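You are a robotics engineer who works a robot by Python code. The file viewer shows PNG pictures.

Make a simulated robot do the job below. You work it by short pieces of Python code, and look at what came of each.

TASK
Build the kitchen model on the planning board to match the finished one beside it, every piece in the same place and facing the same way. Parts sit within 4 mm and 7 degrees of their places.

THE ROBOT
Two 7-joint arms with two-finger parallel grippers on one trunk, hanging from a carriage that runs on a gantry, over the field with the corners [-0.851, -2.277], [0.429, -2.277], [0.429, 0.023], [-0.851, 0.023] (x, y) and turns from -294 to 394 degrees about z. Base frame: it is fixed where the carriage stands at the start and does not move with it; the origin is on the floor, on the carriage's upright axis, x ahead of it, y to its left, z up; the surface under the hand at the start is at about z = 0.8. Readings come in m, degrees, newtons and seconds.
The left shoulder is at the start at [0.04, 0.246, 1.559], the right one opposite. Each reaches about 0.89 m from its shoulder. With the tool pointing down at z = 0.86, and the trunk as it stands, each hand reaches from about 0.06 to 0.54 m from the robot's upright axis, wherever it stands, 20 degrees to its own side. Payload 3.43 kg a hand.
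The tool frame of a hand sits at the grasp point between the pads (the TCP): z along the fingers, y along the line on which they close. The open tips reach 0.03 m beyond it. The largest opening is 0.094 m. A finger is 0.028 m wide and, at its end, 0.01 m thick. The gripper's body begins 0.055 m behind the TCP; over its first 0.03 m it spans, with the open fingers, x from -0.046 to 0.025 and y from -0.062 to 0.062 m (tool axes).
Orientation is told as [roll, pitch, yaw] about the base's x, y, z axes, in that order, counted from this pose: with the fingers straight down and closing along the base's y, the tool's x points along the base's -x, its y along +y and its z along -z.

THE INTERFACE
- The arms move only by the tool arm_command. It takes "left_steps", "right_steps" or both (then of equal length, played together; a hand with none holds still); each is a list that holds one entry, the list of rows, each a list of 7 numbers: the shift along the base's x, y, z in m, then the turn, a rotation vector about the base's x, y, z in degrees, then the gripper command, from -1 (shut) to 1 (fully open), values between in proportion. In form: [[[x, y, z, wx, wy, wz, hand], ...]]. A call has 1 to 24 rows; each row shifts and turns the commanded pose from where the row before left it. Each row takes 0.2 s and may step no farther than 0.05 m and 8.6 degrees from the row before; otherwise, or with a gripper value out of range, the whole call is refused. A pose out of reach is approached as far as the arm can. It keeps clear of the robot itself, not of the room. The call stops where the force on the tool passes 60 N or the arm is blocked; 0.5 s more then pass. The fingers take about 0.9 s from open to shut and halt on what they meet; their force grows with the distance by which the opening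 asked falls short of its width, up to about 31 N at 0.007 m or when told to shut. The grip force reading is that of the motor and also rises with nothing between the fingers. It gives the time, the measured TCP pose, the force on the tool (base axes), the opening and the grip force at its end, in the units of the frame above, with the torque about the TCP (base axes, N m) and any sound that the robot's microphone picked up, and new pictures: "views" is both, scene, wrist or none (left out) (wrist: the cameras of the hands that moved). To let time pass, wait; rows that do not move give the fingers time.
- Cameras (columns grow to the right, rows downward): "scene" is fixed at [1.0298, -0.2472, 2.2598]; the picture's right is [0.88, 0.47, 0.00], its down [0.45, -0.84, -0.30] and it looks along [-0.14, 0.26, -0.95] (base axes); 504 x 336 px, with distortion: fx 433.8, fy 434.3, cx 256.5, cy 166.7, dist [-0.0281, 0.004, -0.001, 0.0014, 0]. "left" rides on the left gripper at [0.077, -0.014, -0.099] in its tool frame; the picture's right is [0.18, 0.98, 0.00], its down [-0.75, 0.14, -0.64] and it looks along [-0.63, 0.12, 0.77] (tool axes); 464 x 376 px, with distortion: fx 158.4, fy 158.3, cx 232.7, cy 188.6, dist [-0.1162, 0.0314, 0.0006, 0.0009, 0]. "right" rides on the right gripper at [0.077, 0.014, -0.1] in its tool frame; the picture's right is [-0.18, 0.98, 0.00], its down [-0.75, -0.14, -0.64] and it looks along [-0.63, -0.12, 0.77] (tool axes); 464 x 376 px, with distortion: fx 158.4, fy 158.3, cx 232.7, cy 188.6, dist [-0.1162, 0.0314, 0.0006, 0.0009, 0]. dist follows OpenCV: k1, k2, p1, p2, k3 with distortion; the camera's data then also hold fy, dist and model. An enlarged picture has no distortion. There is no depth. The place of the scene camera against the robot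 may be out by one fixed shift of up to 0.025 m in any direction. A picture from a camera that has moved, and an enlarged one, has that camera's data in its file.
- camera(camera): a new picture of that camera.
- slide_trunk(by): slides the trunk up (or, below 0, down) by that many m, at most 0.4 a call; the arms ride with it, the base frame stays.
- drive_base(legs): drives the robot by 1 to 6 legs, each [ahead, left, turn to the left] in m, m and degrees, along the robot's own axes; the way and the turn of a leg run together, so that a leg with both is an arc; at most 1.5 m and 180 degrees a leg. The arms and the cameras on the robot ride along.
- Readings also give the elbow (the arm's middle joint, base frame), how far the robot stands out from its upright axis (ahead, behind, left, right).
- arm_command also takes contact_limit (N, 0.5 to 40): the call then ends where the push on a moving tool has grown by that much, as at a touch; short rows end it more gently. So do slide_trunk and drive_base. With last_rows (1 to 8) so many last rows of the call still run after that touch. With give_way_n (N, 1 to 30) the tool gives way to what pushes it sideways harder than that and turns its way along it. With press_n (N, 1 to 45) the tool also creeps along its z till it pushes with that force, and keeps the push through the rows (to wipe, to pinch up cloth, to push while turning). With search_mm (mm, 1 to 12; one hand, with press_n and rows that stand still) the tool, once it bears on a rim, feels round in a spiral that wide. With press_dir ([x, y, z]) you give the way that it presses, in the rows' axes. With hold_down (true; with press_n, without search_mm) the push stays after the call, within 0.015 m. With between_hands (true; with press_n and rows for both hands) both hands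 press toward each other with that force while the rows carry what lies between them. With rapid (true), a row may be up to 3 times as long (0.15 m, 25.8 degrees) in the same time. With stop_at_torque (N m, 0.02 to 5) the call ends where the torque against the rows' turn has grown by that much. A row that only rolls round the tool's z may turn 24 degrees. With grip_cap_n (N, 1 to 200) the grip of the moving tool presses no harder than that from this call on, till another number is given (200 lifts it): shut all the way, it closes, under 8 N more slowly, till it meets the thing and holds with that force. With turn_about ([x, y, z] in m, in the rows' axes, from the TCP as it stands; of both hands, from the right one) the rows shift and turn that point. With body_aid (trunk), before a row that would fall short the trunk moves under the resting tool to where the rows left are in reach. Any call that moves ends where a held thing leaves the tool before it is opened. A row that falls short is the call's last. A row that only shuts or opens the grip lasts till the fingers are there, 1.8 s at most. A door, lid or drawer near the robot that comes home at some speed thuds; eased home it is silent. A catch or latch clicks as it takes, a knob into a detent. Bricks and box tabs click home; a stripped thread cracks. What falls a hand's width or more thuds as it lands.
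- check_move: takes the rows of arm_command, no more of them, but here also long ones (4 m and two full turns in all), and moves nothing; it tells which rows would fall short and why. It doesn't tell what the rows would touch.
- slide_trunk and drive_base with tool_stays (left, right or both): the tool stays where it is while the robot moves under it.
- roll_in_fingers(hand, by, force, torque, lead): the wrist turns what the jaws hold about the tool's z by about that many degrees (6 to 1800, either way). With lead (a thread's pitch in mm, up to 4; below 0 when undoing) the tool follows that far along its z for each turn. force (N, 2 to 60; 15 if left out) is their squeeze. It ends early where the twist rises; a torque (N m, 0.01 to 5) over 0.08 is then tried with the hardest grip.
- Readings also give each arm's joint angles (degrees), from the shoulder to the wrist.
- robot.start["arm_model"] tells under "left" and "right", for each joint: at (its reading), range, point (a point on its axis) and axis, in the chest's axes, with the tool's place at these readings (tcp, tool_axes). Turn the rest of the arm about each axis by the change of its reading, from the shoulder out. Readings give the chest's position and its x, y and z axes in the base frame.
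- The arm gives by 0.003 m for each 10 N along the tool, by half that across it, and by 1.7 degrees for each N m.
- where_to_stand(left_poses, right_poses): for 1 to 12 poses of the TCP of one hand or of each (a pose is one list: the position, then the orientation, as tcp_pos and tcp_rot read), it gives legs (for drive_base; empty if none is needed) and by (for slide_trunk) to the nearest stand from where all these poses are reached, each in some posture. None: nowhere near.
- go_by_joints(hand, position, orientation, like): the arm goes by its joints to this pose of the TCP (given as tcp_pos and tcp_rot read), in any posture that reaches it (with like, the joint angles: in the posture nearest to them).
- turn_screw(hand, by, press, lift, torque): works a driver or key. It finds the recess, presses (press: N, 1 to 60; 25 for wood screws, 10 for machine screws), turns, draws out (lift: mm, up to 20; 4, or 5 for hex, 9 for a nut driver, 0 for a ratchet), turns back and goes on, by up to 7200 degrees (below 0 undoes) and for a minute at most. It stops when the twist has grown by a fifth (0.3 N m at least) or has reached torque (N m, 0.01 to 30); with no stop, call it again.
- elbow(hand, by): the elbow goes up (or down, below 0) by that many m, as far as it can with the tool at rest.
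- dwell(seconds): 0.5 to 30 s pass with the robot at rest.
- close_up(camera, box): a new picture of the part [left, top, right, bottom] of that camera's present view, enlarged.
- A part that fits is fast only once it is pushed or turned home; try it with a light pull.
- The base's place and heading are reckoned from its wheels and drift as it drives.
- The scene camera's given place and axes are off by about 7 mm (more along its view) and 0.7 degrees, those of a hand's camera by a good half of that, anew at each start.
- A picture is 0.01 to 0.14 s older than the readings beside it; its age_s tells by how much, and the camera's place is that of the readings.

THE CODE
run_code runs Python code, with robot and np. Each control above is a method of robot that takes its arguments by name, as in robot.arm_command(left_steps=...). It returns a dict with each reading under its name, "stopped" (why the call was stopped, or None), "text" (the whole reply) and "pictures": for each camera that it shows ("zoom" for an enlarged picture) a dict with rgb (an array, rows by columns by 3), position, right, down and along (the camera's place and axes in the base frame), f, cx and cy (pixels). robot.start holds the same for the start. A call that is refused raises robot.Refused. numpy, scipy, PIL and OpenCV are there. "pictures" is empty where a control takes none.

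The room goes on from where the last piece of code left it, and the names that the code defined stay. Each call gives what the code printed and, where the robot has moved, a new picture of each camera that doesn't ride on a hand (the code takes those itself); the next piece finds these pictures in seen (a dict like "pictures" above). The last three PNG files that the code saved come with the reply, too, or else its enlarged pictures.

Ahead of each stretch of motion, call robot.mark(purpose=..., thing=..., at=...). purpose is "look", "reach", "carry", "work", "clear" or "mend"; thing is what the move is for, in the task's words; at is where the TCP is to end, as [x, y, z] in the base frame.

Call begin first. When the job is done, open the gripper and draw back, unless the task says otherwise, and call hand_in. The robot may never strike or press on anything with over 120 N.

Request:
begin()

```text
The code runs in /workdir/runs/start0.
t: 0.0
left_tcp_pos: [0.2772, 0.1591, 1.1317]
left_tcp_rot: [0.0, 0.0, 0.0]
left_ft_force: [0.4, -0.2, -0.6]
left_ft_torque: [0.01, 0.04, 0.01]
left_grip_width: 0.0941
left_grip_force: 0.1
left_joint angles: [-21.0, 6.9, -18.1, 131.1, -1.0, -109.0, 20.3]
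left_elbow: [-0.0515, 0.2757, 1.2344]
right_tcp_pos: [0.6072, -0.214, 1.0687]
right_tcp_rot: [0.0, 0.1, 0.0]
right_ft_force: [0.6, -0.6, 1.0]
right_ft_torque: [-0.01, 0.01, 0.0]
right_grip_width: 0.0938
right_grip_force: 0.0
right_joint angles: [32.2, -1.4, -2.1, 58.0, -4.9, -90.2, 7.5]
right_elbow: [0.2474, -0.2381, 1.2881]
trunk travel left (down, up): [-0.712, 0.069]
robot x, y, heading: [0.003, 0.0028, 0.2]
stands out: [0.653, 0.129, 0.343, 0.305]
chest position: [0.0004, 0.0002, 1.5581]
chest axes: [[1.0, 0.0, 0.0], [0.0, 1.0, 0.0], [0.0, 0.0, 1.0]]
at 0 s; pictures: scene
```

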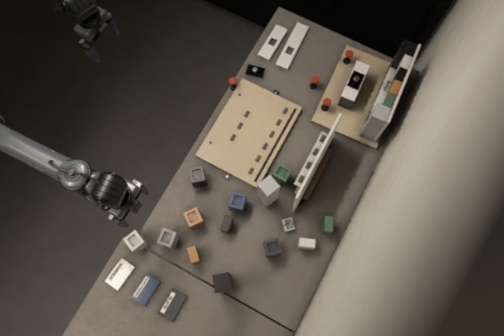

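```python
print(robot.start.keys())
for k,v in robot.start['pictures'].items():
    print(k,{a:b for a,b in v.items() if a!='rgb'})
print(robot.start['arm_model'])
from PIL import Image
import cv2
def sv(p,name,s=1):
    im=Image.fromarray(p['rgb'] if isinstance(p,dict) else p)
    if s!=1: im=im.resize((int(im.width*s),int(im.height*s)),Image.BICUBIC)
    im.save(name)
r=robot.close_up(camera='scene',box=[300,30,430,160]);print(r['text']);Z1=r['pictures']['zoom'];sv(Z1,'a.png')
r=robot.close_up(camera='scene',box=[190,60,350,220]);Z2=r['pictures']['zoom'];sv(Z2,'b.png')
r=robot.close_up(camera='scene',box=[100,150,350,330]);Z3=r['pictures']['zoom'];sv(Z3,'c.png')
print({a:b for a,b in Z1.items() if a!='rgb'},Z1['rgb'].shape)
```

```text
dict_keys(['stopped', 'text', 't', 'left_tcp_pos', 'left_tcp_rot', 'left_ft_force', 'left_ft_torque', 'left_grip_width', 'left_grip_force', 'left_joint angles', 'left_elbow', 'right_tcp_pos', 'right_tcp_rot', 'right_ft_force', 'right_ft_torque', 'right_grip_width', 'right_grip_force', 'right_joint angles', 'right_elbow', 'trunk travel left (down, up)', 'robot x, y, heading', 'stands out', 'chest position', 'chest axes', 'pictures', 'arm_model'])
scene {'position': array([ 1.0298, -0.2472,  2.2598]), 'right': array([0.8846, 0.4664, 0.    ]), 'down': array([ 0.445 , -0.844 , -0.2994]), 'along': array([-0.1397,  0.2649, -0.9541]), 'f': 433.8, 'cx': 256.5, 'cy': 166.7, 'fy': 434.3, 'dist': array([-0.0281,  0.004 , -0.001 ,  0.0014,  0.    ]), 'model': 'radial', 'age_s': 0.142}
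right {'position': array([ 0.5296, -0.1996,  1.1678]), 'right': array([0.1852, 0.9827, 0.001 ]), 'down': array([ 0.7538, -0.1427,  0.6414]), 'along': array([ 0.6305, -0.1182, -0.7671]), 'f': 158.4, 'cx': 232.7, 'cy': 188.6, 'fy': 158.3, 'dist': array([-0.1162,  0.0314,  0.0006,  0.0009,  0.    ]), 'model': 'radial', 'age_s': 0.121}
left {'position': array([0.2007, 0.1452, 1.2298]), 'right': array([-0.1823,  0.9833, -0.0011]), 'down': array([0.753 , 0.1403, 0.6429]), 'along': array([ 0.6322,  0.1164, -0.766 ]), 'f': 158.4, 'cx': 232.7, 'cy': 188.6, 'fy': 158.3, 'dist': array([-0.1162,  0.0314,  0.0006,  0.0009,  0.    ]), 'model': 'radial', 'age_s': 0.116}
{'left': {'at': [-21.04, 6.87, -18.12, 131.07, -0.98, -108.98, 20.27], 'range': [[-66.0, 170.0], [-23.0, 147.0], [-147.0, 147.0], [2.0, 144.0], [-84.0, 84.0], [-115.0, 115.0], [-172.0, 172.0]], 'point': [[0.04, 0.1732, 0.0], [0.04, 0.2462, 0.0], [0.0038, 0.2583, -0.0942], [-0.0535, 0.2771, -0.3257], [0.2088, 0.1854, -0.2632], [0.2781, 0.1598, -0.2377], [0.2781, 0.1598, -0.2927]], 'axis': [[0.0, -1.0, 0.0], [0.9333, 0.0, -0.3591], [0.3565, -0.1197, 0.9266], [-0.3312, -0.9436, 0.0055], [-0.3052, 0.1126, 0.9456], [-0.3463, -0.9381, 0.0], [-0.0001, 0.0, 1.0]], 'slides': [False, False, False, False, False, False, False], 'tcp': [0.2782, 0.1598, -0.4277], 'tool_axes': [[-1.0, -0.0001, -0.0001], [-0.0001, 1.0, 0.0], [0.0001, 0.0, -1.0]]}, 'right': {'at': [32.2, -1.4, -2.13, 57.98, -4.91, -90.22, 7.46], 'range': [[-66.0, 170.0], [-23.0, 147.0], [-147.0, 147.0], [2.0, 144.0], [-84.0, 84.0], [-115.0, 115.0], [-172.0, 172.0]], 'point': [[0.04, -0.1732, 0.0], [0.04, -0.2462, 0.0], [0.0941, -0.2437, -0.086], [0.2469, -0.2368, -0.2699], [0.5298, -0.2242, -0.3001], [0.6073, -0.214, -0.2998], [0.6073, -0.214, -0.3548]], 'axis': [[0.0,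 -1.0, 0.0], [-0.8462, 0.0, -0.5329], [0.5327, 0.0243, -0.8459], [0.0445, -0.999, -0.0008], [0.0036, 0.0009, -1.0], [0.1298, -0.9915, -0.0004], [-0.0001, 0.0004, -1.0]], 'slides': [False, False, False, False, False, False, False], 'tcp': [0.6073, -0.2139, -0.4898], 'tool_axes': [[-1.0, 0.0001, 0.0001], [0.0001, 1.0, 0.0004], [-0.0001, 0.0004, -1.0]]}}
2.54 times; it has an f, cx and cy of its own
{'position': array([ 1.0298, -0.2472,  2.2598]), 'right': array([0.8846, 0.4664, 0.    ]), 'down': array([ 0.445 , -0.844 , -0.2994]), 'along': array([-0.1397,  0.2649, -0.9541]), 'f': 1102.7, 'cx': -24.9, 'cy': 348.6, 'age_s': 0.142} (332, 504, 3)
at 0 s; pictures: a.png, b.png, c.png
```

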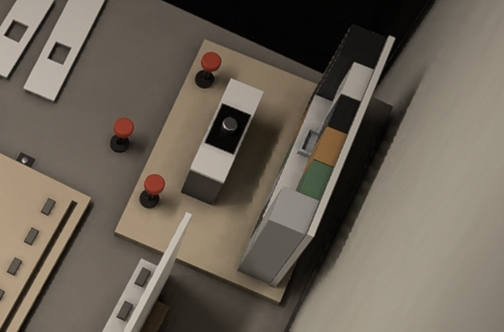

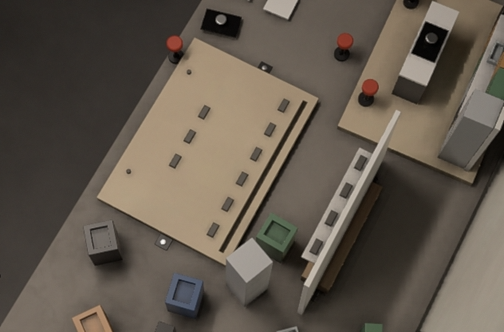

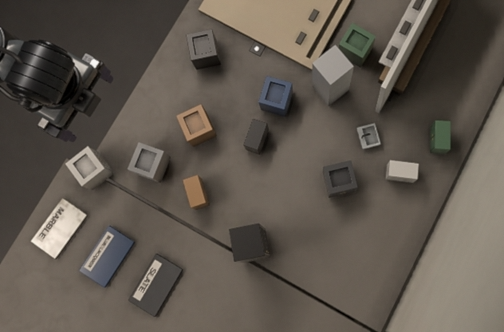

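```python
def zoom(cam,box,name=None,s=2):
    r=robot.close_up(camera=cam,box=box); p=r['pictures']['zoom']
    if name: sv(p,name,s)
    return p
Za=zoom('scene',[345,35,429,91],'a.png')
Zb=zoom('scene',[345,85,429,141],'b.png')
Zc=zoom('scene',[310,45,394,121],'c.png')
```

```text
at 0 s; pictures: a.png, b.png, c.png
```

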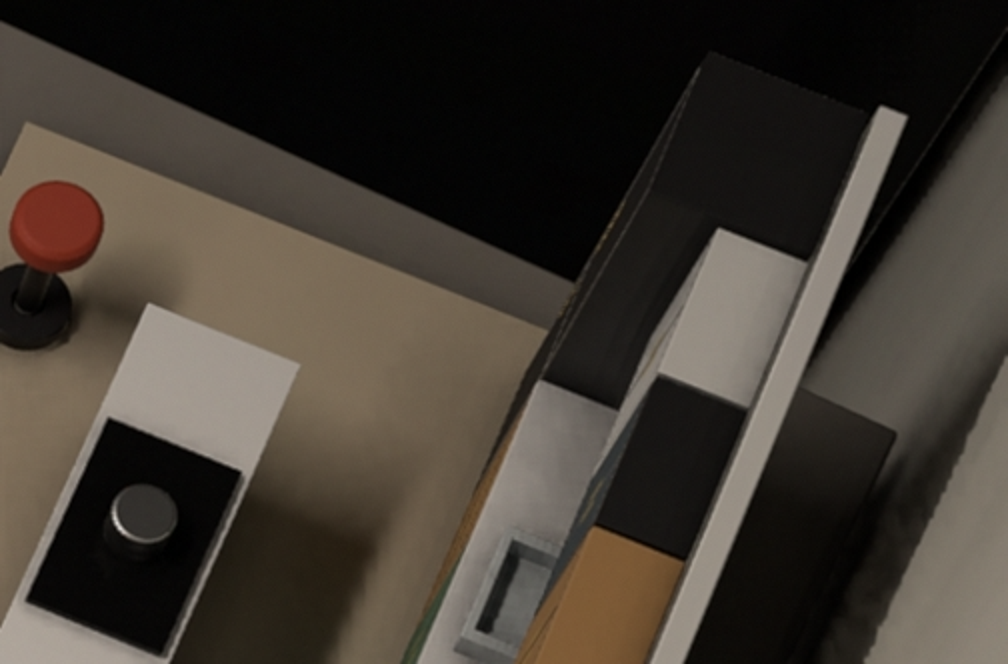

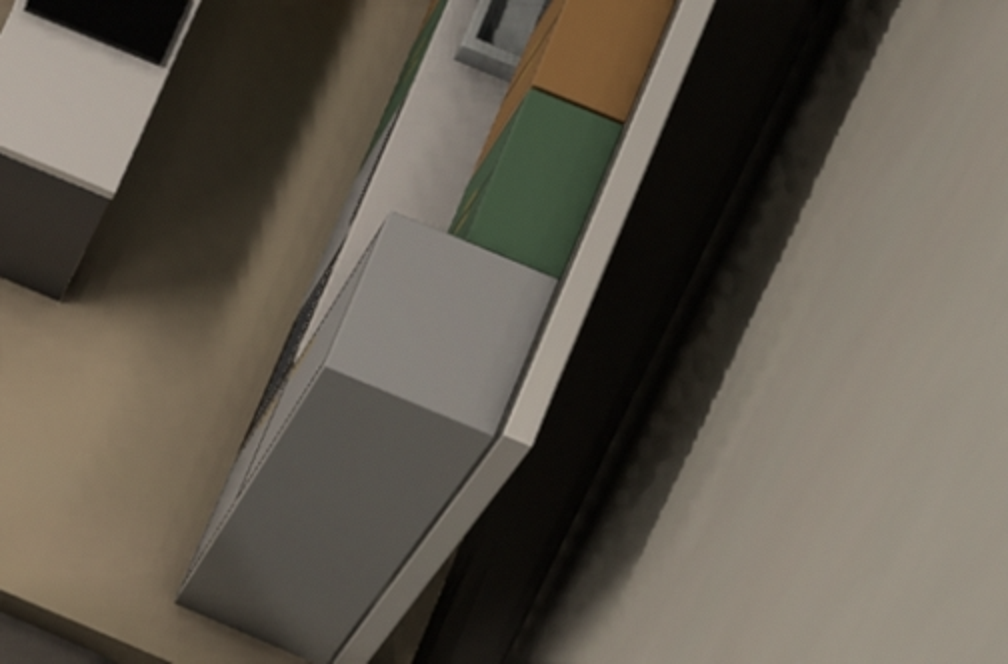

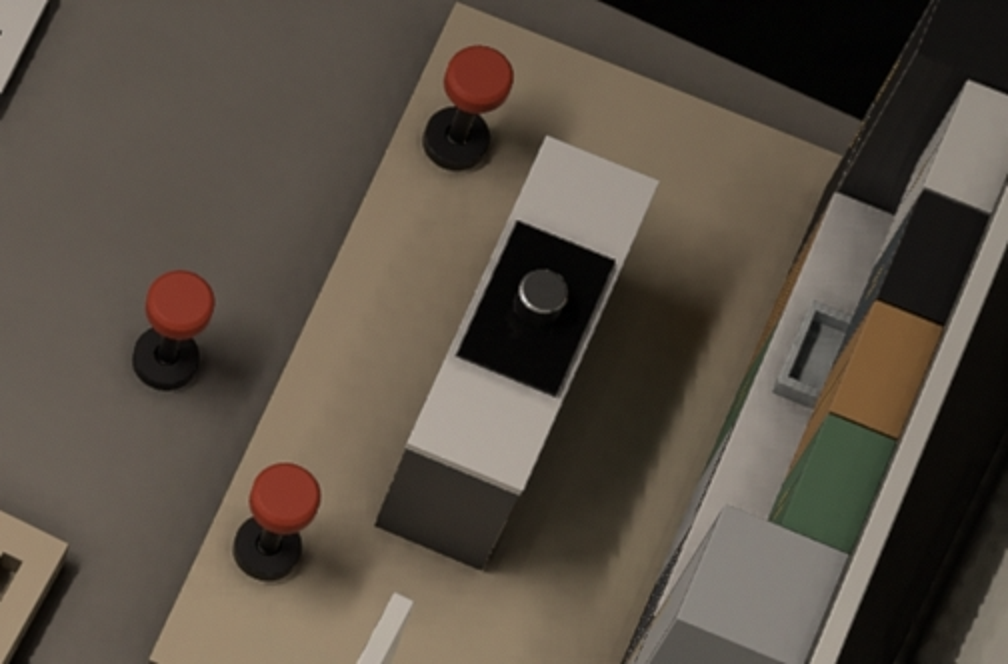

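```python
L0=robot.camera(camera='left')['pictures']['left'];R0=robot.camera(camera='right')['pictures']['right']
sv(L0,'a.png',2);sv(R0,'b.png',2)
S0=robot.camera(camera='scene')['pictures']['scene'];sv(S0,'c.png',3)
```

```text
at 0 s; pictures: a.png, b.png, c.png
```

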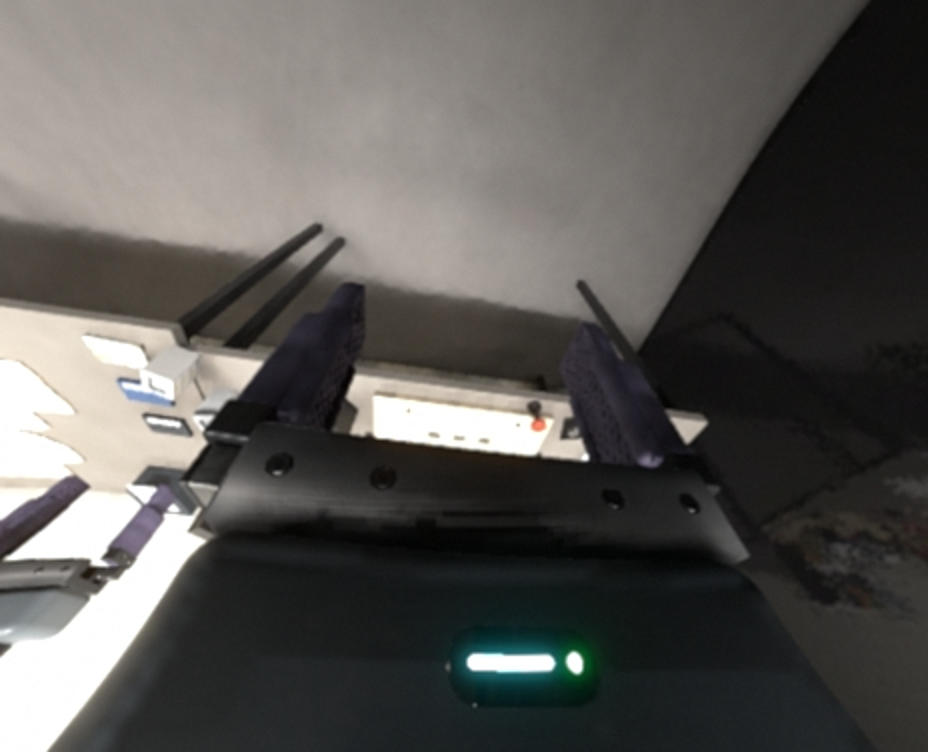

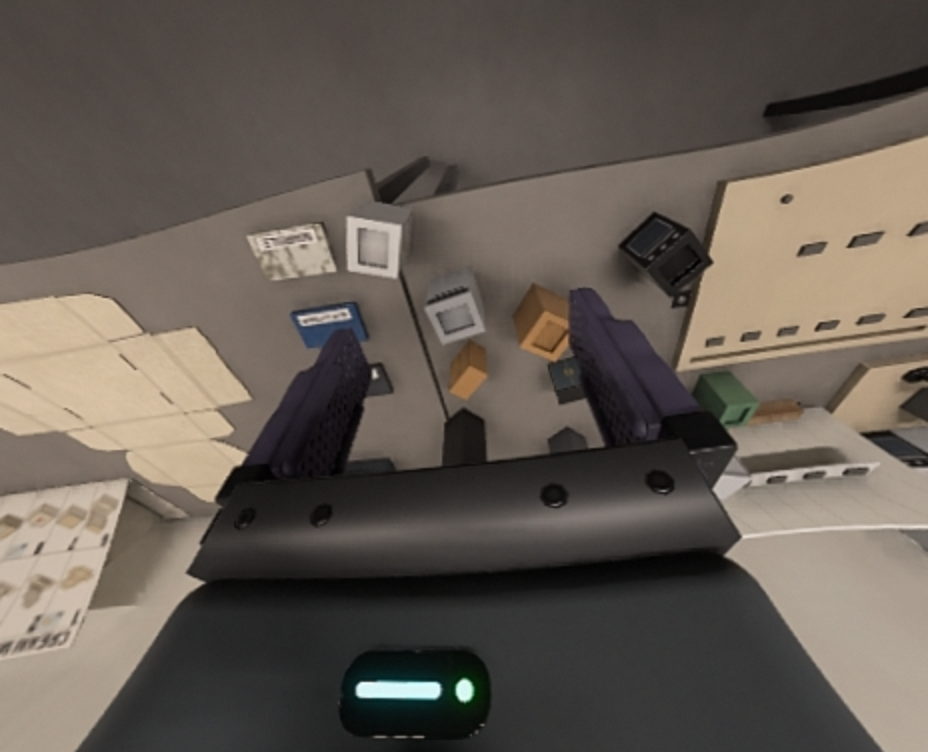

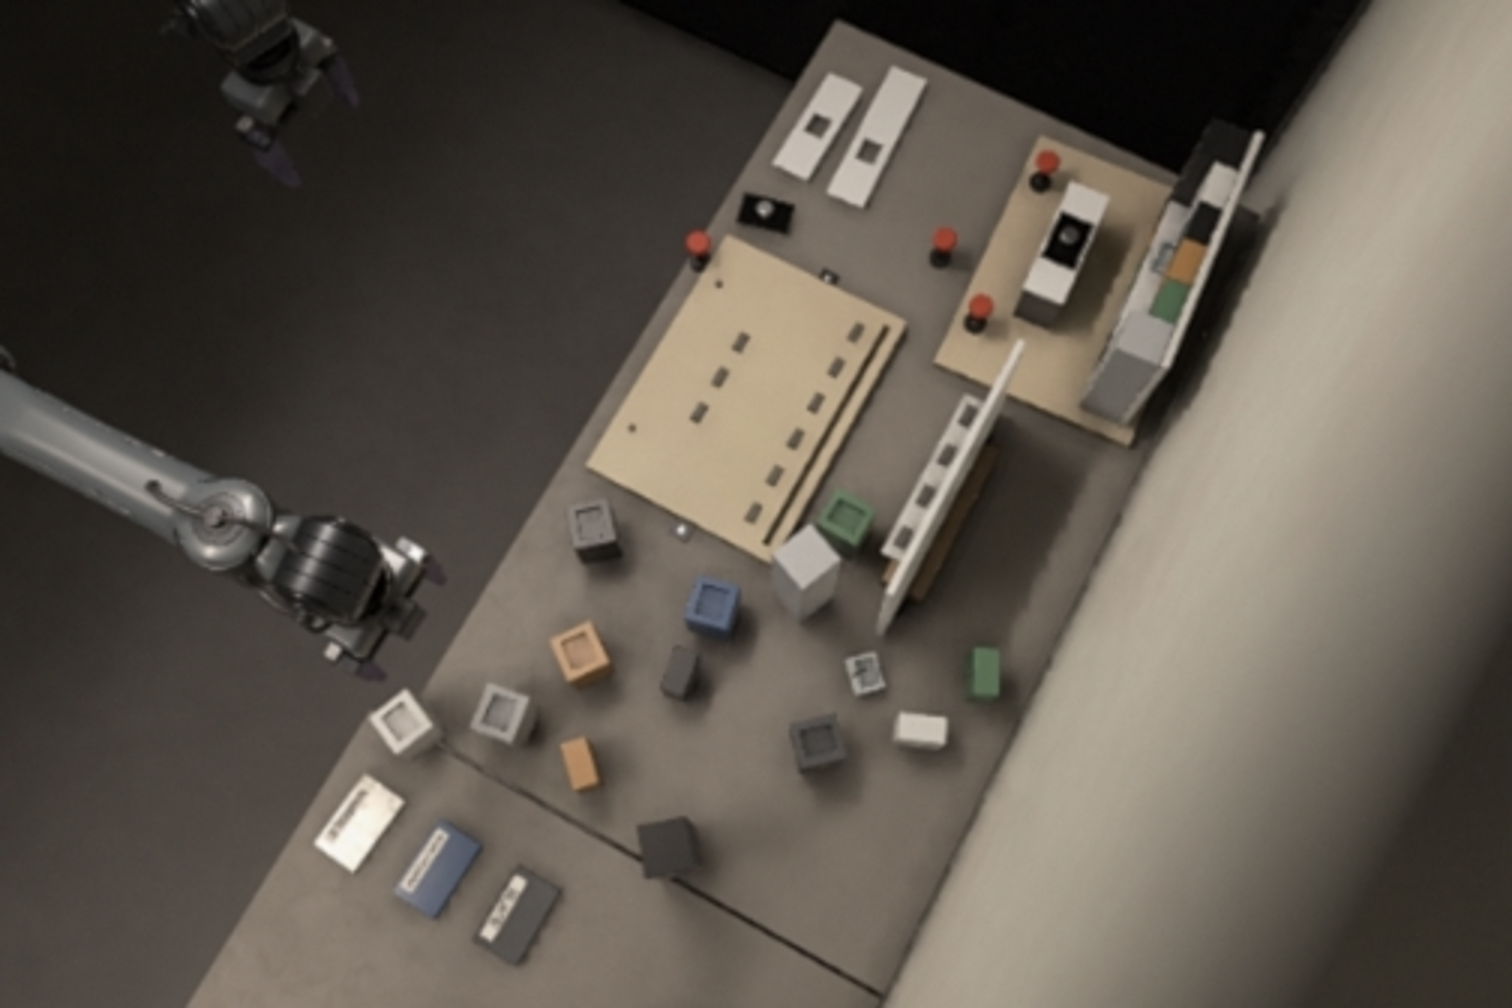

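```python
import pickle
from scipy.spatial.transform import Rotation as Rot
def camR(p):
    R=np.array([p['right'],p['down'],p['along']],float)
    u,s,vt=np.linalg.svd(R); return u@vt
def proj(p,X):
    X=np.asarray(X,float); sh=X.shape[:-1]
    c=(X.reshape(-1,3)-p['position'])@camR(p).T
    x=c[:,0]/c[:,2]; y=c[:,1]/c[:,2]
    d=p.get('dist')
    if d is not None:
        r2=x*x+y*y; k=1+d[0]*r2+d[1]*r2**2+d[4]*r2**3
        x,y=x*k+2*d[2]*x*y+d[3]*(r2+2*x*x), y*k+d[2]*(r2+2*y*y)+2*d[3]*x*y
    u=np.stack([p['f']*x+p['cx'],p.get('fy',p['f'])*y+p['cy']],-1)
    u[c[:,2]<=0]=-1e4
    return u.reshape(sh+(2,))
def ray(p,uv):
    uv=np.asarray(uv,float).reshape(-1,2)
    if p.get('dist') is not None:
        K=np.array([[p['f'],0,p['cx']],[0,p.get('fy',p['f']),p['cy']],[0,0,1]])
        n=cv2.undistortPointsIter(uv.reshape(-1,1,2),K,np.array(p['dist']),None,None,(3,100,1e-9)).reshape(-1,2)
    else: n=(uv-[p['cx'],p['cy']])/p['f']
    d=np.c_[n,np.ones(len(n))]@camR(p)
    return d/np.linalg.norm(d,axis=1,keepdims=True)
def bp(p,uv,z):
    d=ray(p,uv); t=(z-p['position'][2])/d[:,2]
    X=p['position']+d*t[:,None]
    return X[0] if np.asarray(uv).ndim==1 else X
def tri(obs):
    A=np.zeros((3,3));b=np.zeros(3)
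    for p,uv in obs:
        d=ray(p,uv)[0];M=np.eye(3)-np.outer(d,d);A+=M;b+=M@p['position']
    X=np.linalg.solve(A,b)
    return X,[np.round(proj(p,X)-uv,1) for p,uv in obs]
np.set_printoptions(precision=4,suppress=True,linewidth=160)
# tiles of scene
tiles=[]
for x0 in range(95,430,60):
    for y0 in range(0,330,42):
        box=[x0,min(y0,280),x0+84,min(y0,280)+56]
        tiles.append(zoom('scene',box))
print(len(tiles),tiles[0]['rgb'].shape,tiles[0]['f'])
def mosaic(tiles,XX):
    acc=np.zeros(XX.shape[:2]+(3,));w=np.zeros(XX.shape[:2])
    for t in tiles:
        u=proj(t,XX).astype(np.float32);H,W=t['rgb'].shape[:2]
        ww=np.clip(np.minimum(np.minimum(u[...,0],W-1-u[...,0]),np.minimum(u[...,1],H-1-u[...,1])),0,40)
        im=cv2.remap(t['rgb'],u[...,0],u[...,1],cv2.INTER_CUBIC)
        acc+=im*ww[...,None];w+=ww
    return (acc/np.maximum(w,1e-6)[...,None]).clip(0,255).astype(np.uint8)
def ortho(tiles,x0,x1,y0,y1,z,res=0.001,grid=0.05,gamma=0.75):
    # image up = +x, image left = +y
    xs=np.arange(x1,x0,-res);ys=np.arange(y1,y0,-res)
    XX=np.stack([np.repeat(xs[:,None],len(ys),1),np.repeat(ys[None],len(xs),0),np.full((len(xs),len(ys)),z)],-1)
    im=mosaic(tiles,XX); im=(255*(im/255.)**gamma).astype(np.uint8)
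    if grid:
        for x in np.arange(np.ceil(x0/grid)*grid,x1,grid):
            r=int(round((x1-x)/res));cv2.line(im,(0,r),(12,r),(0,255,255),1);cv2.putText(im,'%.2f'%x,(14,r+4),0,0.4,(0,255,255),1)
            for y in np.arange(np.ceil(y0/grid)*grid,y1,grid):
                c=int(round((y1-y)/res));cv2.drawMarker(im,(c,r),(0,255,255),0,4,1)
        for y in np.arange(np.ceil(y0/grid)*grid,y1,grid):
            c=int(round((y1-y)/res));cv2.putText(im,'%.2f'%y,(c-16,12),0,0.4,(0,255,255),1)
    return im
sv(ortho(tiles,0.5,1.35,-0.6,0.75,0.8,0.001),'a.png')
```

```text
48 (332, 504, 3) 2527.3
at 0 s; pictures: a.png
```

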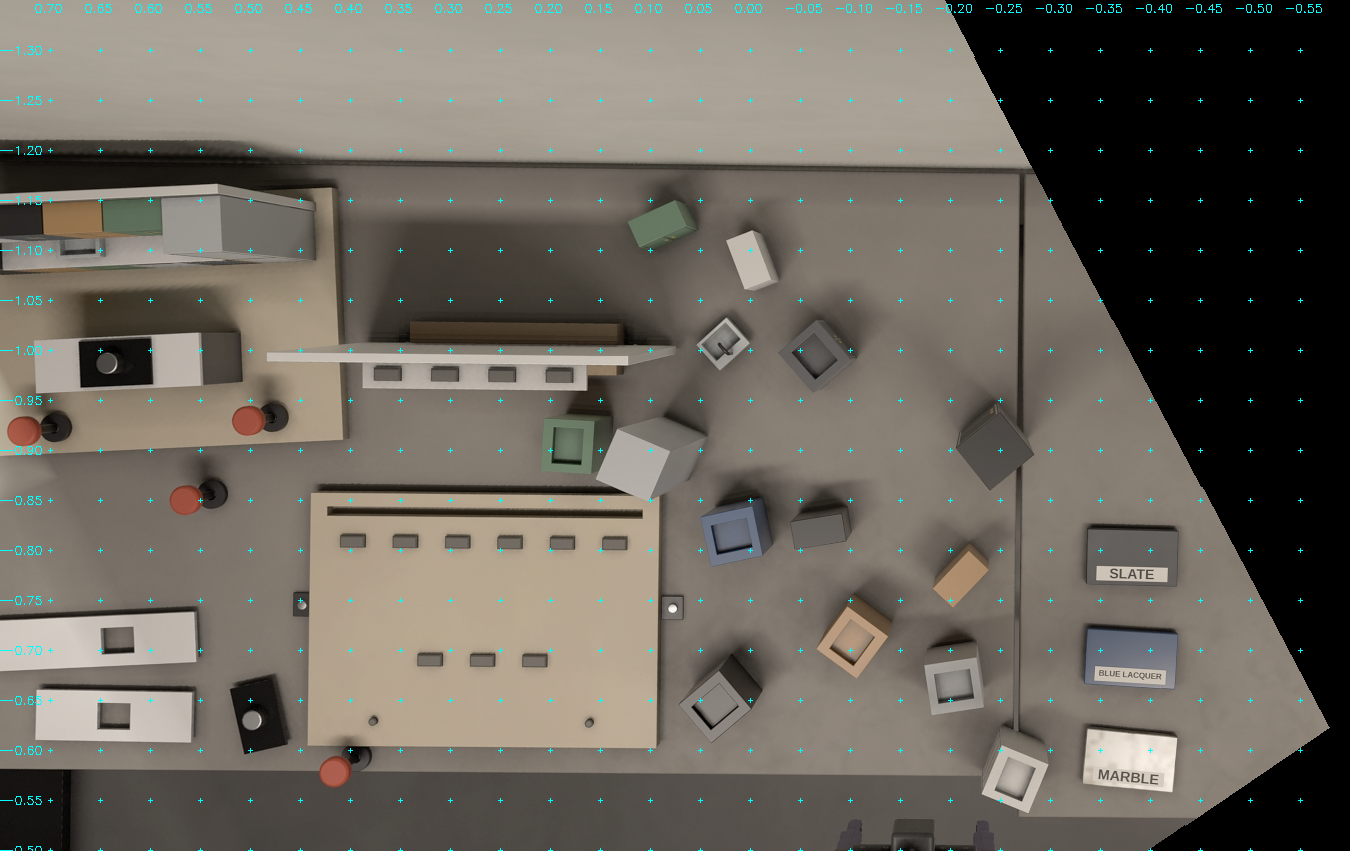

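```python
Ra=zoom('right',[160,90,300,203],'a.png')
Rb=zoom('right',[290,70,464,211],'b.png')
Rc=zoom('right',[340,160,464,275],'c.png')
print(Ra['rgb'].shape)
```

```text
(380, 464, 3)
at 0 s; pictures: a.png, b.png, c.png
```

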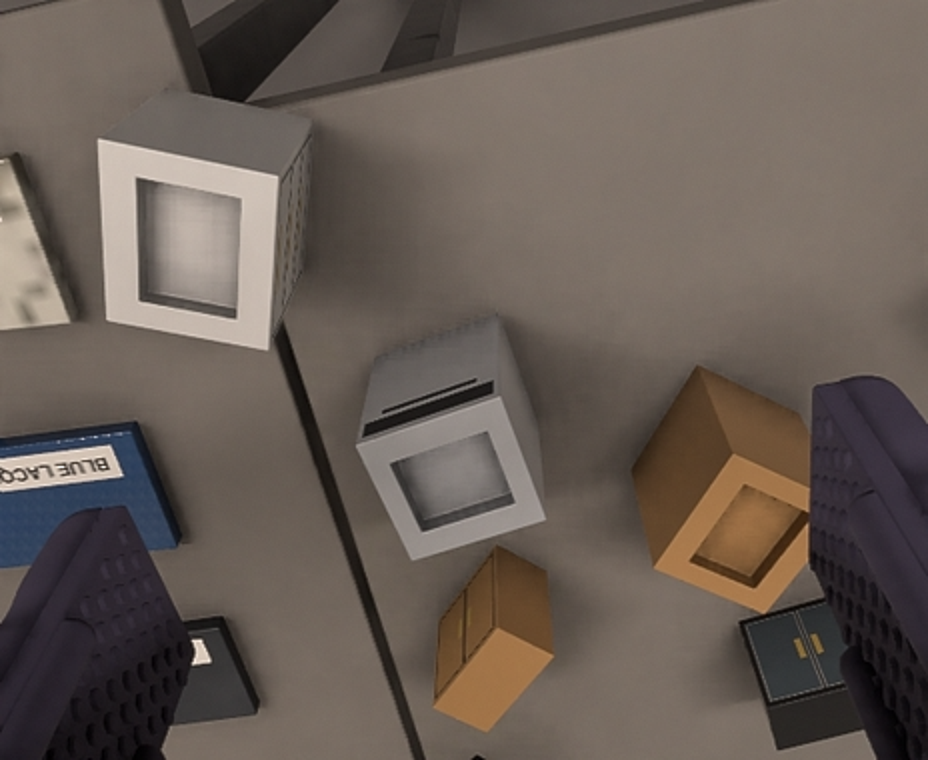

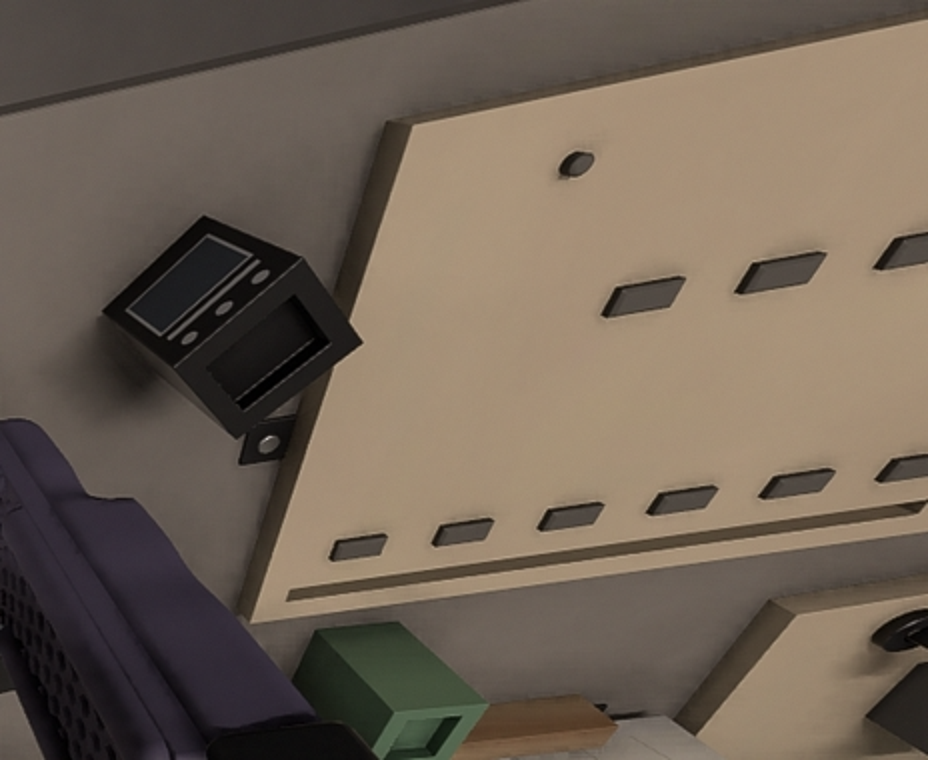

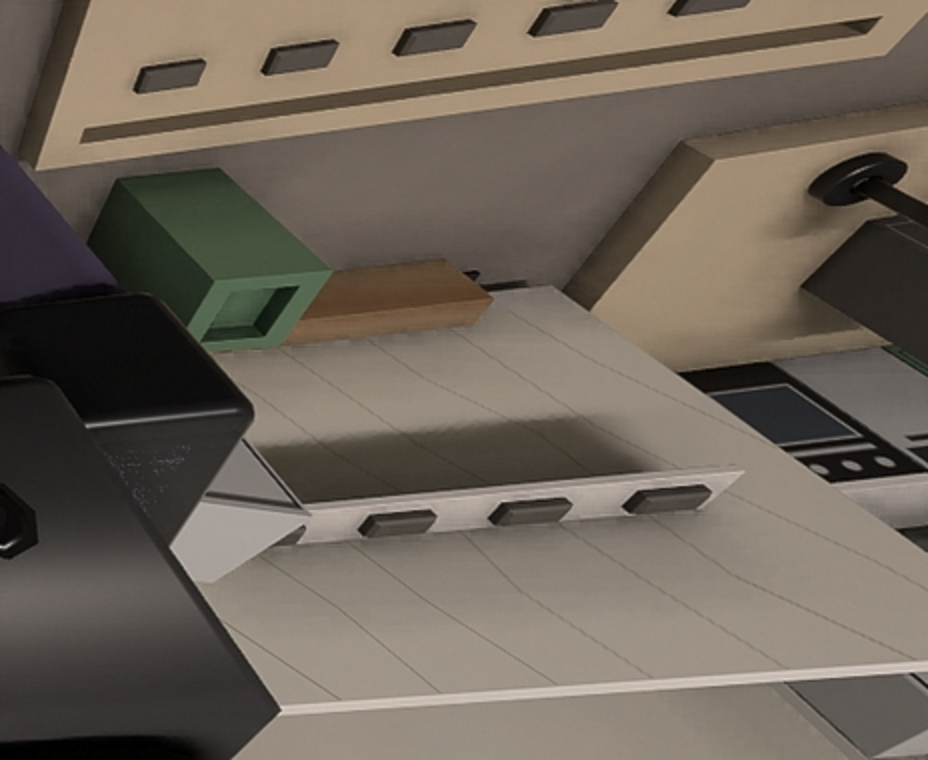

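```python
def o2s(c,r,z=0.8): return proj(S0,[1.35-r*0.001,0.75-c*0.001,z])
pairs={'FR':((412,125),(657,747)),'BR':((253,622),(660,495)),'peg':((578,163),(589,722)),'is1':((646,298),(535,660)),'b1':((360,548),(615,543)),'b5':((798,484),(405,541)),'screw':((268,444),(672,608))}
for k,(a,b) in pairs.items():
    print(k,*tri([(Rb,np.array(a)/2-0.25),(S0,o2s(*b))]))
pa=zoom('scene',[85,165,169,235]);pb=zoom('scene',[55,0,139,70])
def mk(p,pts,s=2,col=(0,255,0)):
    im=cv2.resize(p['rgb'],None,fx=s,fy=s,interpolation=cv2.INTER_CUBIC)
    im=(255*(im/255.)**0.6).astype(np.uint8)
    for X in pts:
        u=(proj(p,X)+0.5)*s-0.5; cv2.drawMarker(im,(int(round(u[0])),int(round(u[1]))),col,0,9,1)
    return im
tr=np.array(robot.start['right_tcp_pos']);tl=np.array(robot.start['left_tcp_pos'])
sv(mk(pa,[tr+[0,s*0.047,d] for s in(-1,1) for d in (0,-0.03)]),'a.png')
sv(mk(pb,[tl+[0,s*0.047,d] for s in(-1,1) for d in (0,-0.03)]),'b.png')
sv(mk(R0,[tr+[x,s*0.047,d] for s in(-1,1) for d in (0,-0.03) for x in (-0.014,0,0.014)],3),'c.png')
```

```text
FR [0.611  0.0843 0.7946] [array([ 19.9, -14. ]), array([0.9, 3.5])]
BR [0.8627 0.074  0.8154] [array([13.1, -3.2]), array([-0.2,  3.9])]
peg [0.6373 0.1524 0.8002] [array([ 19.7, -12.5]), array([1.1, 3.1])]
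is1 [0.7002 0.2043 0.8071] [array([18.3, -9.1]), array([1., 3.])]
b1 [0.8167 0.119  0.8154] [array([15.2, -4.7]), array([0.2, 3.9])]
b5 [0.8185 0.332  0.8122] [array([16.1, -5.4]), array([0.9, 2.7])]
screw [0.7499 0.0643 0.7995] [array([17.4, -6.7]), array([0.1, 4.4])]
at 0 s; pictures: a.png, b.png, c.png
```

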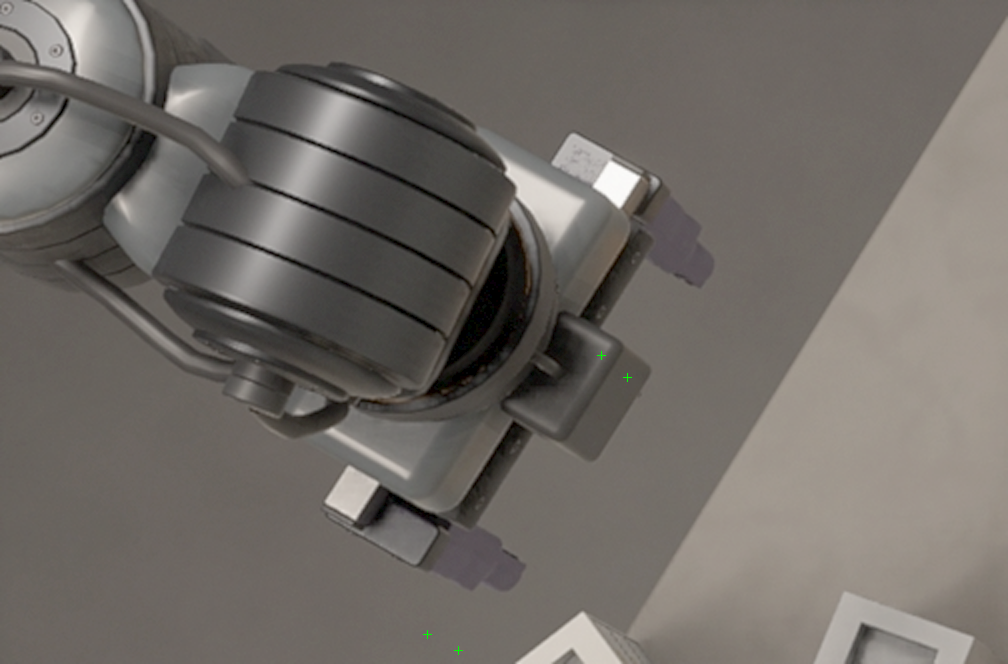

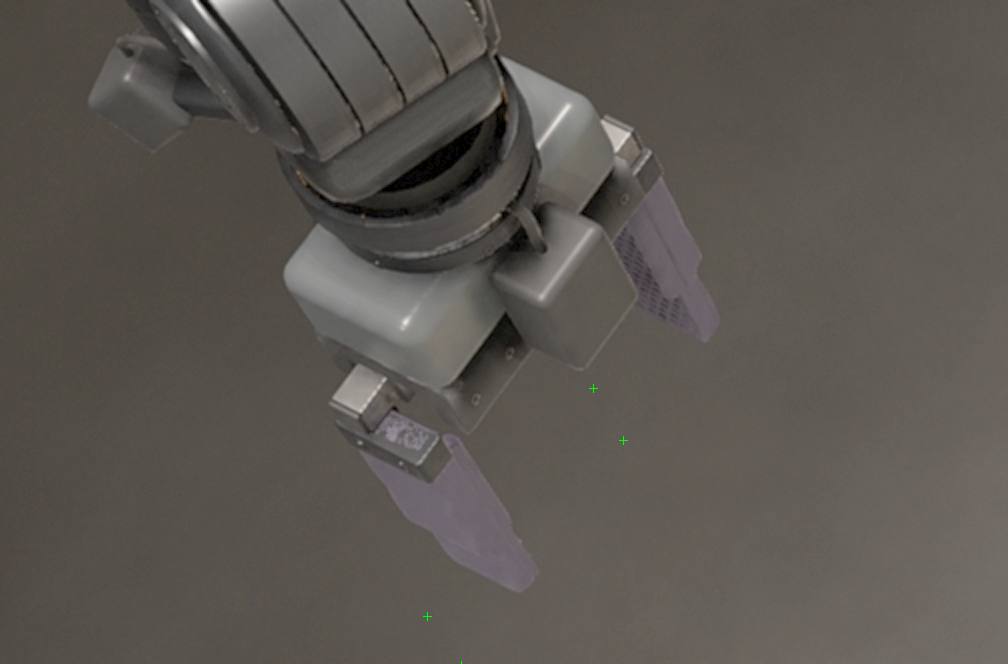

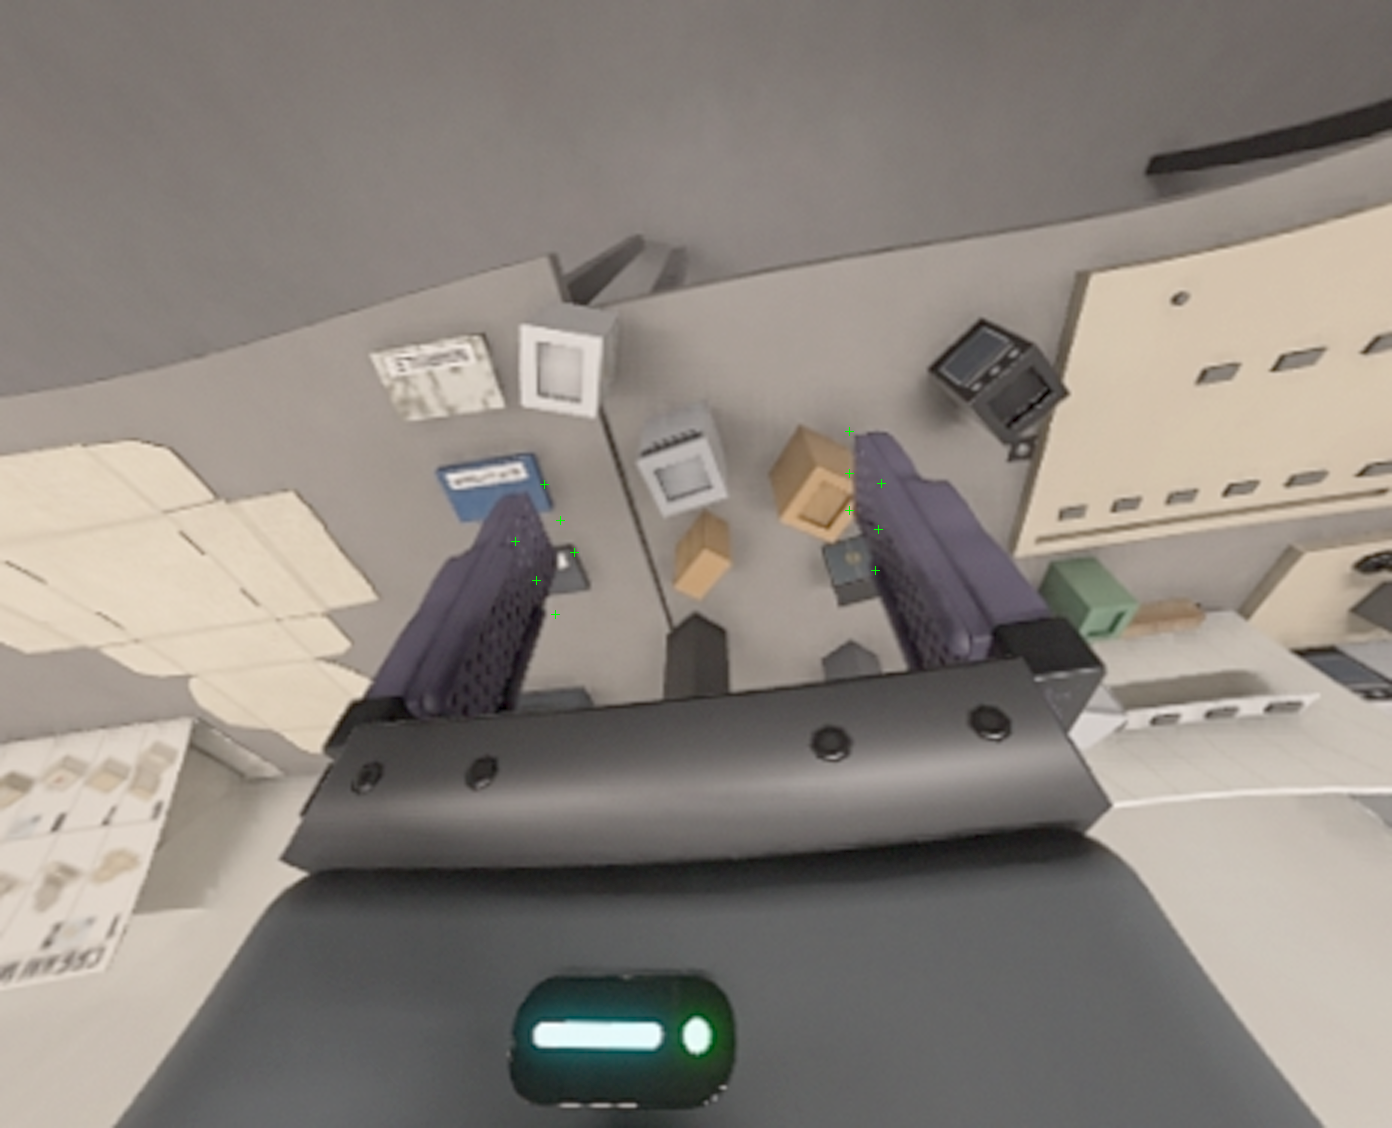

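```python
from scipy.optimize import least_squares
AM=robot.start['arm_model']
R00=np.diag([-1.,1,-1])
def rpy2R(rpy): return Rot.from_euler('xyz',rpy,degrees=True).as_matrix()@R00
def R2rpy(R): return Rot.from_matrix(R@R00.T).as_euler('xyz',degrees=True)
def Rz(a): return Rot.from_euler('z',a,degrees=True).as_matrix()
def rod(ax,a):
    K=np.array([[0,-ax[2],ax[1]],[ax[2],0,-ax[0]],[-ax[1],ax[0],0]]);return np.eye(3)+np.sin(a)*K+(1-np.cos(a))*K@K
def fk(h,q,full=False):
    m=AM[h];R=np.eye(3);t=np.zeros(3);pts=[];axs=[]
    for i in range(7):
        ax=np.array(m['axis'][i]);ax=ax/np.linalg.norm(ax);p=np.array(m['point'][i])
        pts.append(R@p+t);axs.append(R@ax)
        Ri=rod(ax,np.radians(q[i]-m['at'][i]));t=t+R@(p-Ri@p);R=R@Ri
    P=R@np.array(m['tcp'])+t;RR=R@np.array(m['tool_axes']).T
    return (P,RR,np.array(pts),np.array(axs)) if full else (P,RR)
def ik(h,P,R,stand,q0=None,n=80):
    x,y,hd,z=stand;B=Rz(hd);Pc=B.T@(np.array(P)-[x,y,z]);Rc_=B.T@R
    rg=np.array(AM[h]['range']);q=np.array(q0 if q0 is not None else [20,20,0,90,0,-100,0],float)
    mid=rg.mean(1);half=(rg[:,1]-rg[:,0])/2
    for it in range(n):
        p,r,pts,axs=fk(h,q,True)
        e=np.r_[Pc-p,0.2*Rot.from_matrix(Rc_@r.T).as_rotvec()]
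        J=np.vstack([np.cross(axs,p-pts).T,0.2*axs.T])
        Jp=J.T@np.linalg.inv(J@J.T+1e-4*np.eye(6))
        g=-((q-mid)/half)**7*0.15
        dq=Jp@e+(np.eye(7)-Jp@J)@g*(it<n-10)
        dq=dq/max(1,np.abs(dq).max()/0.3)
        q=np.clip(q+np.degrees(dq),rg[:,0]+1,rg[:,1]-1)
    return q,np.linalg.norm(e),B@pts[3]+[x,y,z]
T={'right':{'white':(0.58,-0.27,.86),'dw':(0.67,-0.22,.86),'oven':(0.66,0,.86),'green':(0.91,0.135,.86),'dg':(1.0,-0.09,.86),'tall':(0.91,-0.26,.95),'wcg':(1.13,0.05,.86),'wcw':(1.09,-0.035,.86),'sink':(1.01,0,.83),'wall':(1.0,0.21,.98),'b6':(0.82,0.38,.95),'b5':(0.82,0.33,.87),'b5up':(0.82,0.33,1.08),'i3':(0.7,0.31,.87),'wallup':(0.85,0.24,1.13)},
'left':{'stool':(0.6,0.37,.88),'stool2':(0.86,0.51,.88),'ct':(0.71,0.64,.825),'ct2':(0.64,0.6,.825),'pl':(0.82,0.24,.9),'st':(0.63,0.14,.88),'look':(0.85,0.6,1.02)}}
for stand in [(0.42,0.02,25,1.35),(0.42,0.02,32,1.36),(0.40,0.02,35,1.33)]:
    print(stand)
    for h in T:
        for k,P in T[h].items():
            q,e,el=ik(h,P,rpy2R([0,0,30]),stand);print('  ',h,k,np.round(q),round(e,4),el.round(2))
```

```text
(0.42, 0.02, 25, 1.35)
   right white [ -35.  -22.   35.  137.   83.  -86. -143.] 0.1215 [ 0.37 -0.15  1.07]
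   right dw [-45.  -9.   6. 134.  64. -88. -80.] 0.0 [ 0.35 -0.23  1.09]
   right oven [-26.  19. -34. 127.   3. -96.  31.] 0.0 [ 0.49 -0.32  1.05]
   right green [ 14.  -4. -19.  84.   7. -98.   7.] 0.0 [ 0.65 -0.11  1.03]
   right dg [ 10.   2.  12.  90.   0. -99. -18.] 0.0 [ 0.65 -0.17  1.02]
   right tall [  -3.    1.   34.  118.    7. -114.  -45.] 0.0096 [ 0.58 -0.21  1.01]
   right wcg [ 46.   3.   1.  35.  -7. -81.  -1.] 0.0 [ 0.81 -0.09  1.14]
   right wcw [ 28.   5.   9.  64.  -5. -92. -10.] 0.0 [ 0.74 -0.14  1.07]
   right sink [ 16.   1.   3.  77.  -2. -93.  -6.] 0.0 [ 0.68 -0.14  1.03]
   right wall [  38.  -10.  -17.   67.   10. -105.    4.] 0.0 [ 0.74 -0.03  1.11]
   right b6 [ 37. -22. -30.  53.  -5. -97.  39.] 0.0623 [0.69 0.03 1.12]
   right b5 [ 29. -20. -32.  56.  -8. -91.  40.] 0.0 [0.66 0.01 1.09]
   right b5up [  38.  -21.  -37.   78.   17. -114.   22.] 0.031 [0.69 0.03 1.12]
   right i3 [ 15. -16. -49.  76.   7. -97.  39.] 0.0 [ 0.6  -0.04  1.05]
   right wallup [  35.  -15.  -29.   96.    7. -114.   22.] 0.0987 [ 0.71 -0.    1.1 ]
   left stool [ -20.    5.   -6.  123.   12. -103.    0.] 0.0 [0.26 0.25 1.02]
   left stool2 [ 31.   1.   1.  62.   2. -94.   2.] 0.0 [0.54 0.35 1.08]
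   left ct [ 21.   9.  21.  66.  -4. -89. -13.] 0.0 [0.46 0.38 1.05]
   left ct2 [  8.   4.  25.  85.  -2. -94. -18.] 0.0 [0.41 0.32 1.02]
   left pl [  14.   -4.  -31.   91.   13. -105.   24.] 0.0 [0.47 0.27 1.03]
   left st [  -9.   12.  -49.  118.    4. -104.   52.] 0.0 [0.3  0.29 1.01]
   left look [  42.    6.    6.   67.    2. -109.   -6.] 0.0 [0.56 0.4  1.12]
(0.42, 0.02, 32, 1.36)
   right white [ -27.  -22.   50.  138.   83.  -86. -152.] 0.1952 [ 0.42 -0.15  1.06]
   right dw [ -37.  -22.   22.  132.   83.  -85. -113.] 0.0144 [ 0.38 -0.16  1.09]
   right oven [-31.  21. -31. 129.   7. -92.  32.] 0.0 [ 0.52 -0.33  1.07]
   right green [  9.  -1. -13.  89.   8. -98.   7.] 0.0 [ 0.65 -0.11  1.03]
   right dg [  5.   2.  21.  94.   1. -99. -20.] 0.0 [ 0.64 -0.16  1.03]
   right tall [  -7.   -1.   43.  120.   10. -114.  -50.] 0.0022 [ 0.58 -0.19  1.02]
   right wcg [ 37.   7.   8.  48.  -4. -86.  -5.] 0.0 [ 0.8  -0.09  1.11]
   right wcw [ 22.   7.  17.  71.  -3. -93. -13.] 0.0 [ 0.74 -0.13  1.06]
   right sink [ 11.   2.  10.  82.  -0. -93.  -8.] 0.0 [ 0.67 -0.13  1.03]
   right wall [  32.   -4.  -12.   75.   10. -108.    5.] 0.0 [ 0.74 -0.03  1.09]
   right b6 [ 33. -21. -30.  61.   7. -99.  31.] 0.0 [0.68 0.05 1.11]
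   right b5 [ 24. -15. -30.  64.   2. -92.  33.] 0.0 [0.66 0.   1.08]
   right b5up [  34.  -16.  -33.   85.   12. -114.   27.] 0.0401 [0.7  0.03 1.11]
   right i3 [ 13. -12. -46.  80.  10. -97.  39.] 0.0 [ 0.62 -0.04  1.05]
   right wallup [  32.  -11.  -24.  103.    5. -114.   24.] 0.1088 [0.71 0.   1.09]
   left stool [ -14.    5.  -12.  117.    9. -102.    2.] 0.0 [0.26 0.24 1.02]
   left stool2 [ 39.  -3.  -5.  49.  -4. -88.   7.] 0.0 [0.54 0.36 1.12]
   left ct [ 28.   7.  12.  55.  -6. -85. -10.] 0.0 [0.46 0.39 1.08]
   left ct2 [ 13.   4.  16.  78.  -4. -91. -14.] 0.0 [0.4  0.33 1.04]
   left pl [  16.   -9.  -36.   83.   12. -102.   22.] 0.0 [0.46 0.25 1.05]
   left st [  -6.    9.  -52.  114.    3. -103.   48.] 0.0 [0.29 0.27 1.02]
   left look [  48.    1.    1.   55.    1. -103.   -4.] 0.0 [0.55 0.4  1.16]
(0.4, 0.02, 35, 1.33)
   right white [ -38.  -22.   41.  140.   83.  -92. -138.] 0.1261 [ 0.36 -0.17  1.06]
   right dw [-45. -16.  17. 138.  71. -91. -89.] 0.0 [ 0.35 -0.21  1.08]
   right oven [-33.  20. -26. 134.  10. -96.  28.] 0.0 [ 0.51 -0.33  1.04]
   right green [  10.    0.   -9.   93.    9. -103.    5.] 0.0 [ 0.64 -0.11  1.  ]
   right dg [   6.    4.   25.   96.    3. -103.  -23.] 0.0 [ 0.65 -0.15  1.  ]
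   right tall [  -3.    0.   49.  121.    5. -114.  -49.] 0.0264 [ 0.59 -0.18  0.99]
   right wcg [ 37.   9.  12.  52.  -3. -90.  -7.] 0.0 [ 0.79 -0.08  1.08]
   right wcw [ 23.   9.  20.  73.  -2. -97. -15.] 0.0 [ 0.74 -0.12  1.03]
   right sink [ 12.   3.  14.  85.   2. -97. -11.] 0.0 [ 0.67 -0.12  1.01]
   right wall [  34.   -2.   -8.   77.    8. -112.    5.] 0.0 [ 0.74 -0.02  1.07]
   right b6 [  35.  -18.  -29.   65.   15. -104.   24.] 0.0 [0.67 0.05 1.09]
   right b5 [ 25. -13. -28.  69.  10. -97.  26.] 0.0 [0.66 0.01 1.04]
   right b5up [  37.  -15.  -27.   87.    9. -114.   28.] 0.0602 [0.69 0.05 1.09]
   right i3 [  14.   -9.  -43.   85.   14. -102.   35.] 0.0 [ 0.61 -0.04  1.01]
   right wallup [  36.  -10.  -19.  105.    5. -114.   23.] 0.132 [0.72 0.02 1.08]
   left stool [  -8.    5.  -16.  116.    8. -108.    4.] 0.0 [0.27 0.25 0.99]
   left stool2 [ 47.  -7.  -7.  40.  -7. -87.  11.] 0.0 [0.53 0.36 1.12]
   left ct [ 34.   5.   7.  52.  -7. -86.  -8.] 0.0 [0.45 0.4  1.07]
   left ct2 [ 18.   3.  11.  76.  -3. -95. -13.] 0.0 [0.39 0.34 1.02]
   left pl [  22.  -13.  -37.   78.   14. -104.   20.] 0.0 [0.46 0.25 1.04]
   left st [  -2.    5.  -54.  113.    4. -108.   45.] 0.0 [0.29 0.25 0.99]
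   left look [  57.   -2.   -1.   44.   -1. -101.   -2.] 0.0 [0.55 0.41 1.17]
at 0 s; pictures: none, as the robot has not moved
```

```python
def zat(cam,p,X,n=6):
    H,W=p['rgb'].shape[:2];u=proj(p,X);w=W/n/2;h=H/n/2
    cx=np.clip(u[0],w,W-w);cy=np.clip(u[1],h,H-h)
    return zoom(cam,[int(cx-w),int(cy-h),int(np.ceil(cx+w)),int(np.ceil(cy+h))])
def gam(im,g=0.6): return (255*(im/255.)**g).astype(np.uint8)
def crop(p,X,half=90,s=2,g=0.6):
    u=proj(p,X);M=np.array([[s,0,s*(half-u[0])],[0,s,s*(half-u[1])]],float)
    return gam(cv2.warpAffine(p['rgb'],M,(int(2*half*s),)*2,flags=cv2.INTER_CUBIC),g)
def sheet(ims,n=4):
    h,w=ims[0].shape[:2];ims=list(ims)+[np.zeros_like(ims[0])]*((-len(ims))%n)
    return np.vstack([np.hstack(ims[i:i+n]) for i in range(0,len(ims),n)])
P0={'white':(0.575,-0.266),'dw':(0.668,-0.206),'orange':(0.712,-0.105),'oven':(0.645,0.033),'blue':(0.817,0.016),'green':(0.906,0.182),'dg':(0.993,-0.065),'fridge':(0.89,0.1),'tall':(0.9,-0.24),'wo':(0.775,-0.21),'wd':(0.822,-0.07),'ww':(1.09,0),'wg':(1.126,0.09),'sink':(1.008,0.026),'hob':(0.635,0.49),'stool':(0.853,0.55)}
ims=[]
for k,(x,y) in P0.items():
    p=zat('scene',S0,[x,y,0.8]);im=crop(p,[x,y,0.8],95,2);cv2.putText(im,k,(5,20),0,0.7,(255,255,0),2);ims.append(im)
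sv(sheet(ims[:8]),'a.png');sv(sheet(ims[8:]),'b.png')
sv(ortho(tiles,0.55,1.22,0.35,0.95,0.8,0.0006),'c.png')
```

```text
at 0 s; pictures: a.png, b.png, c.png
```

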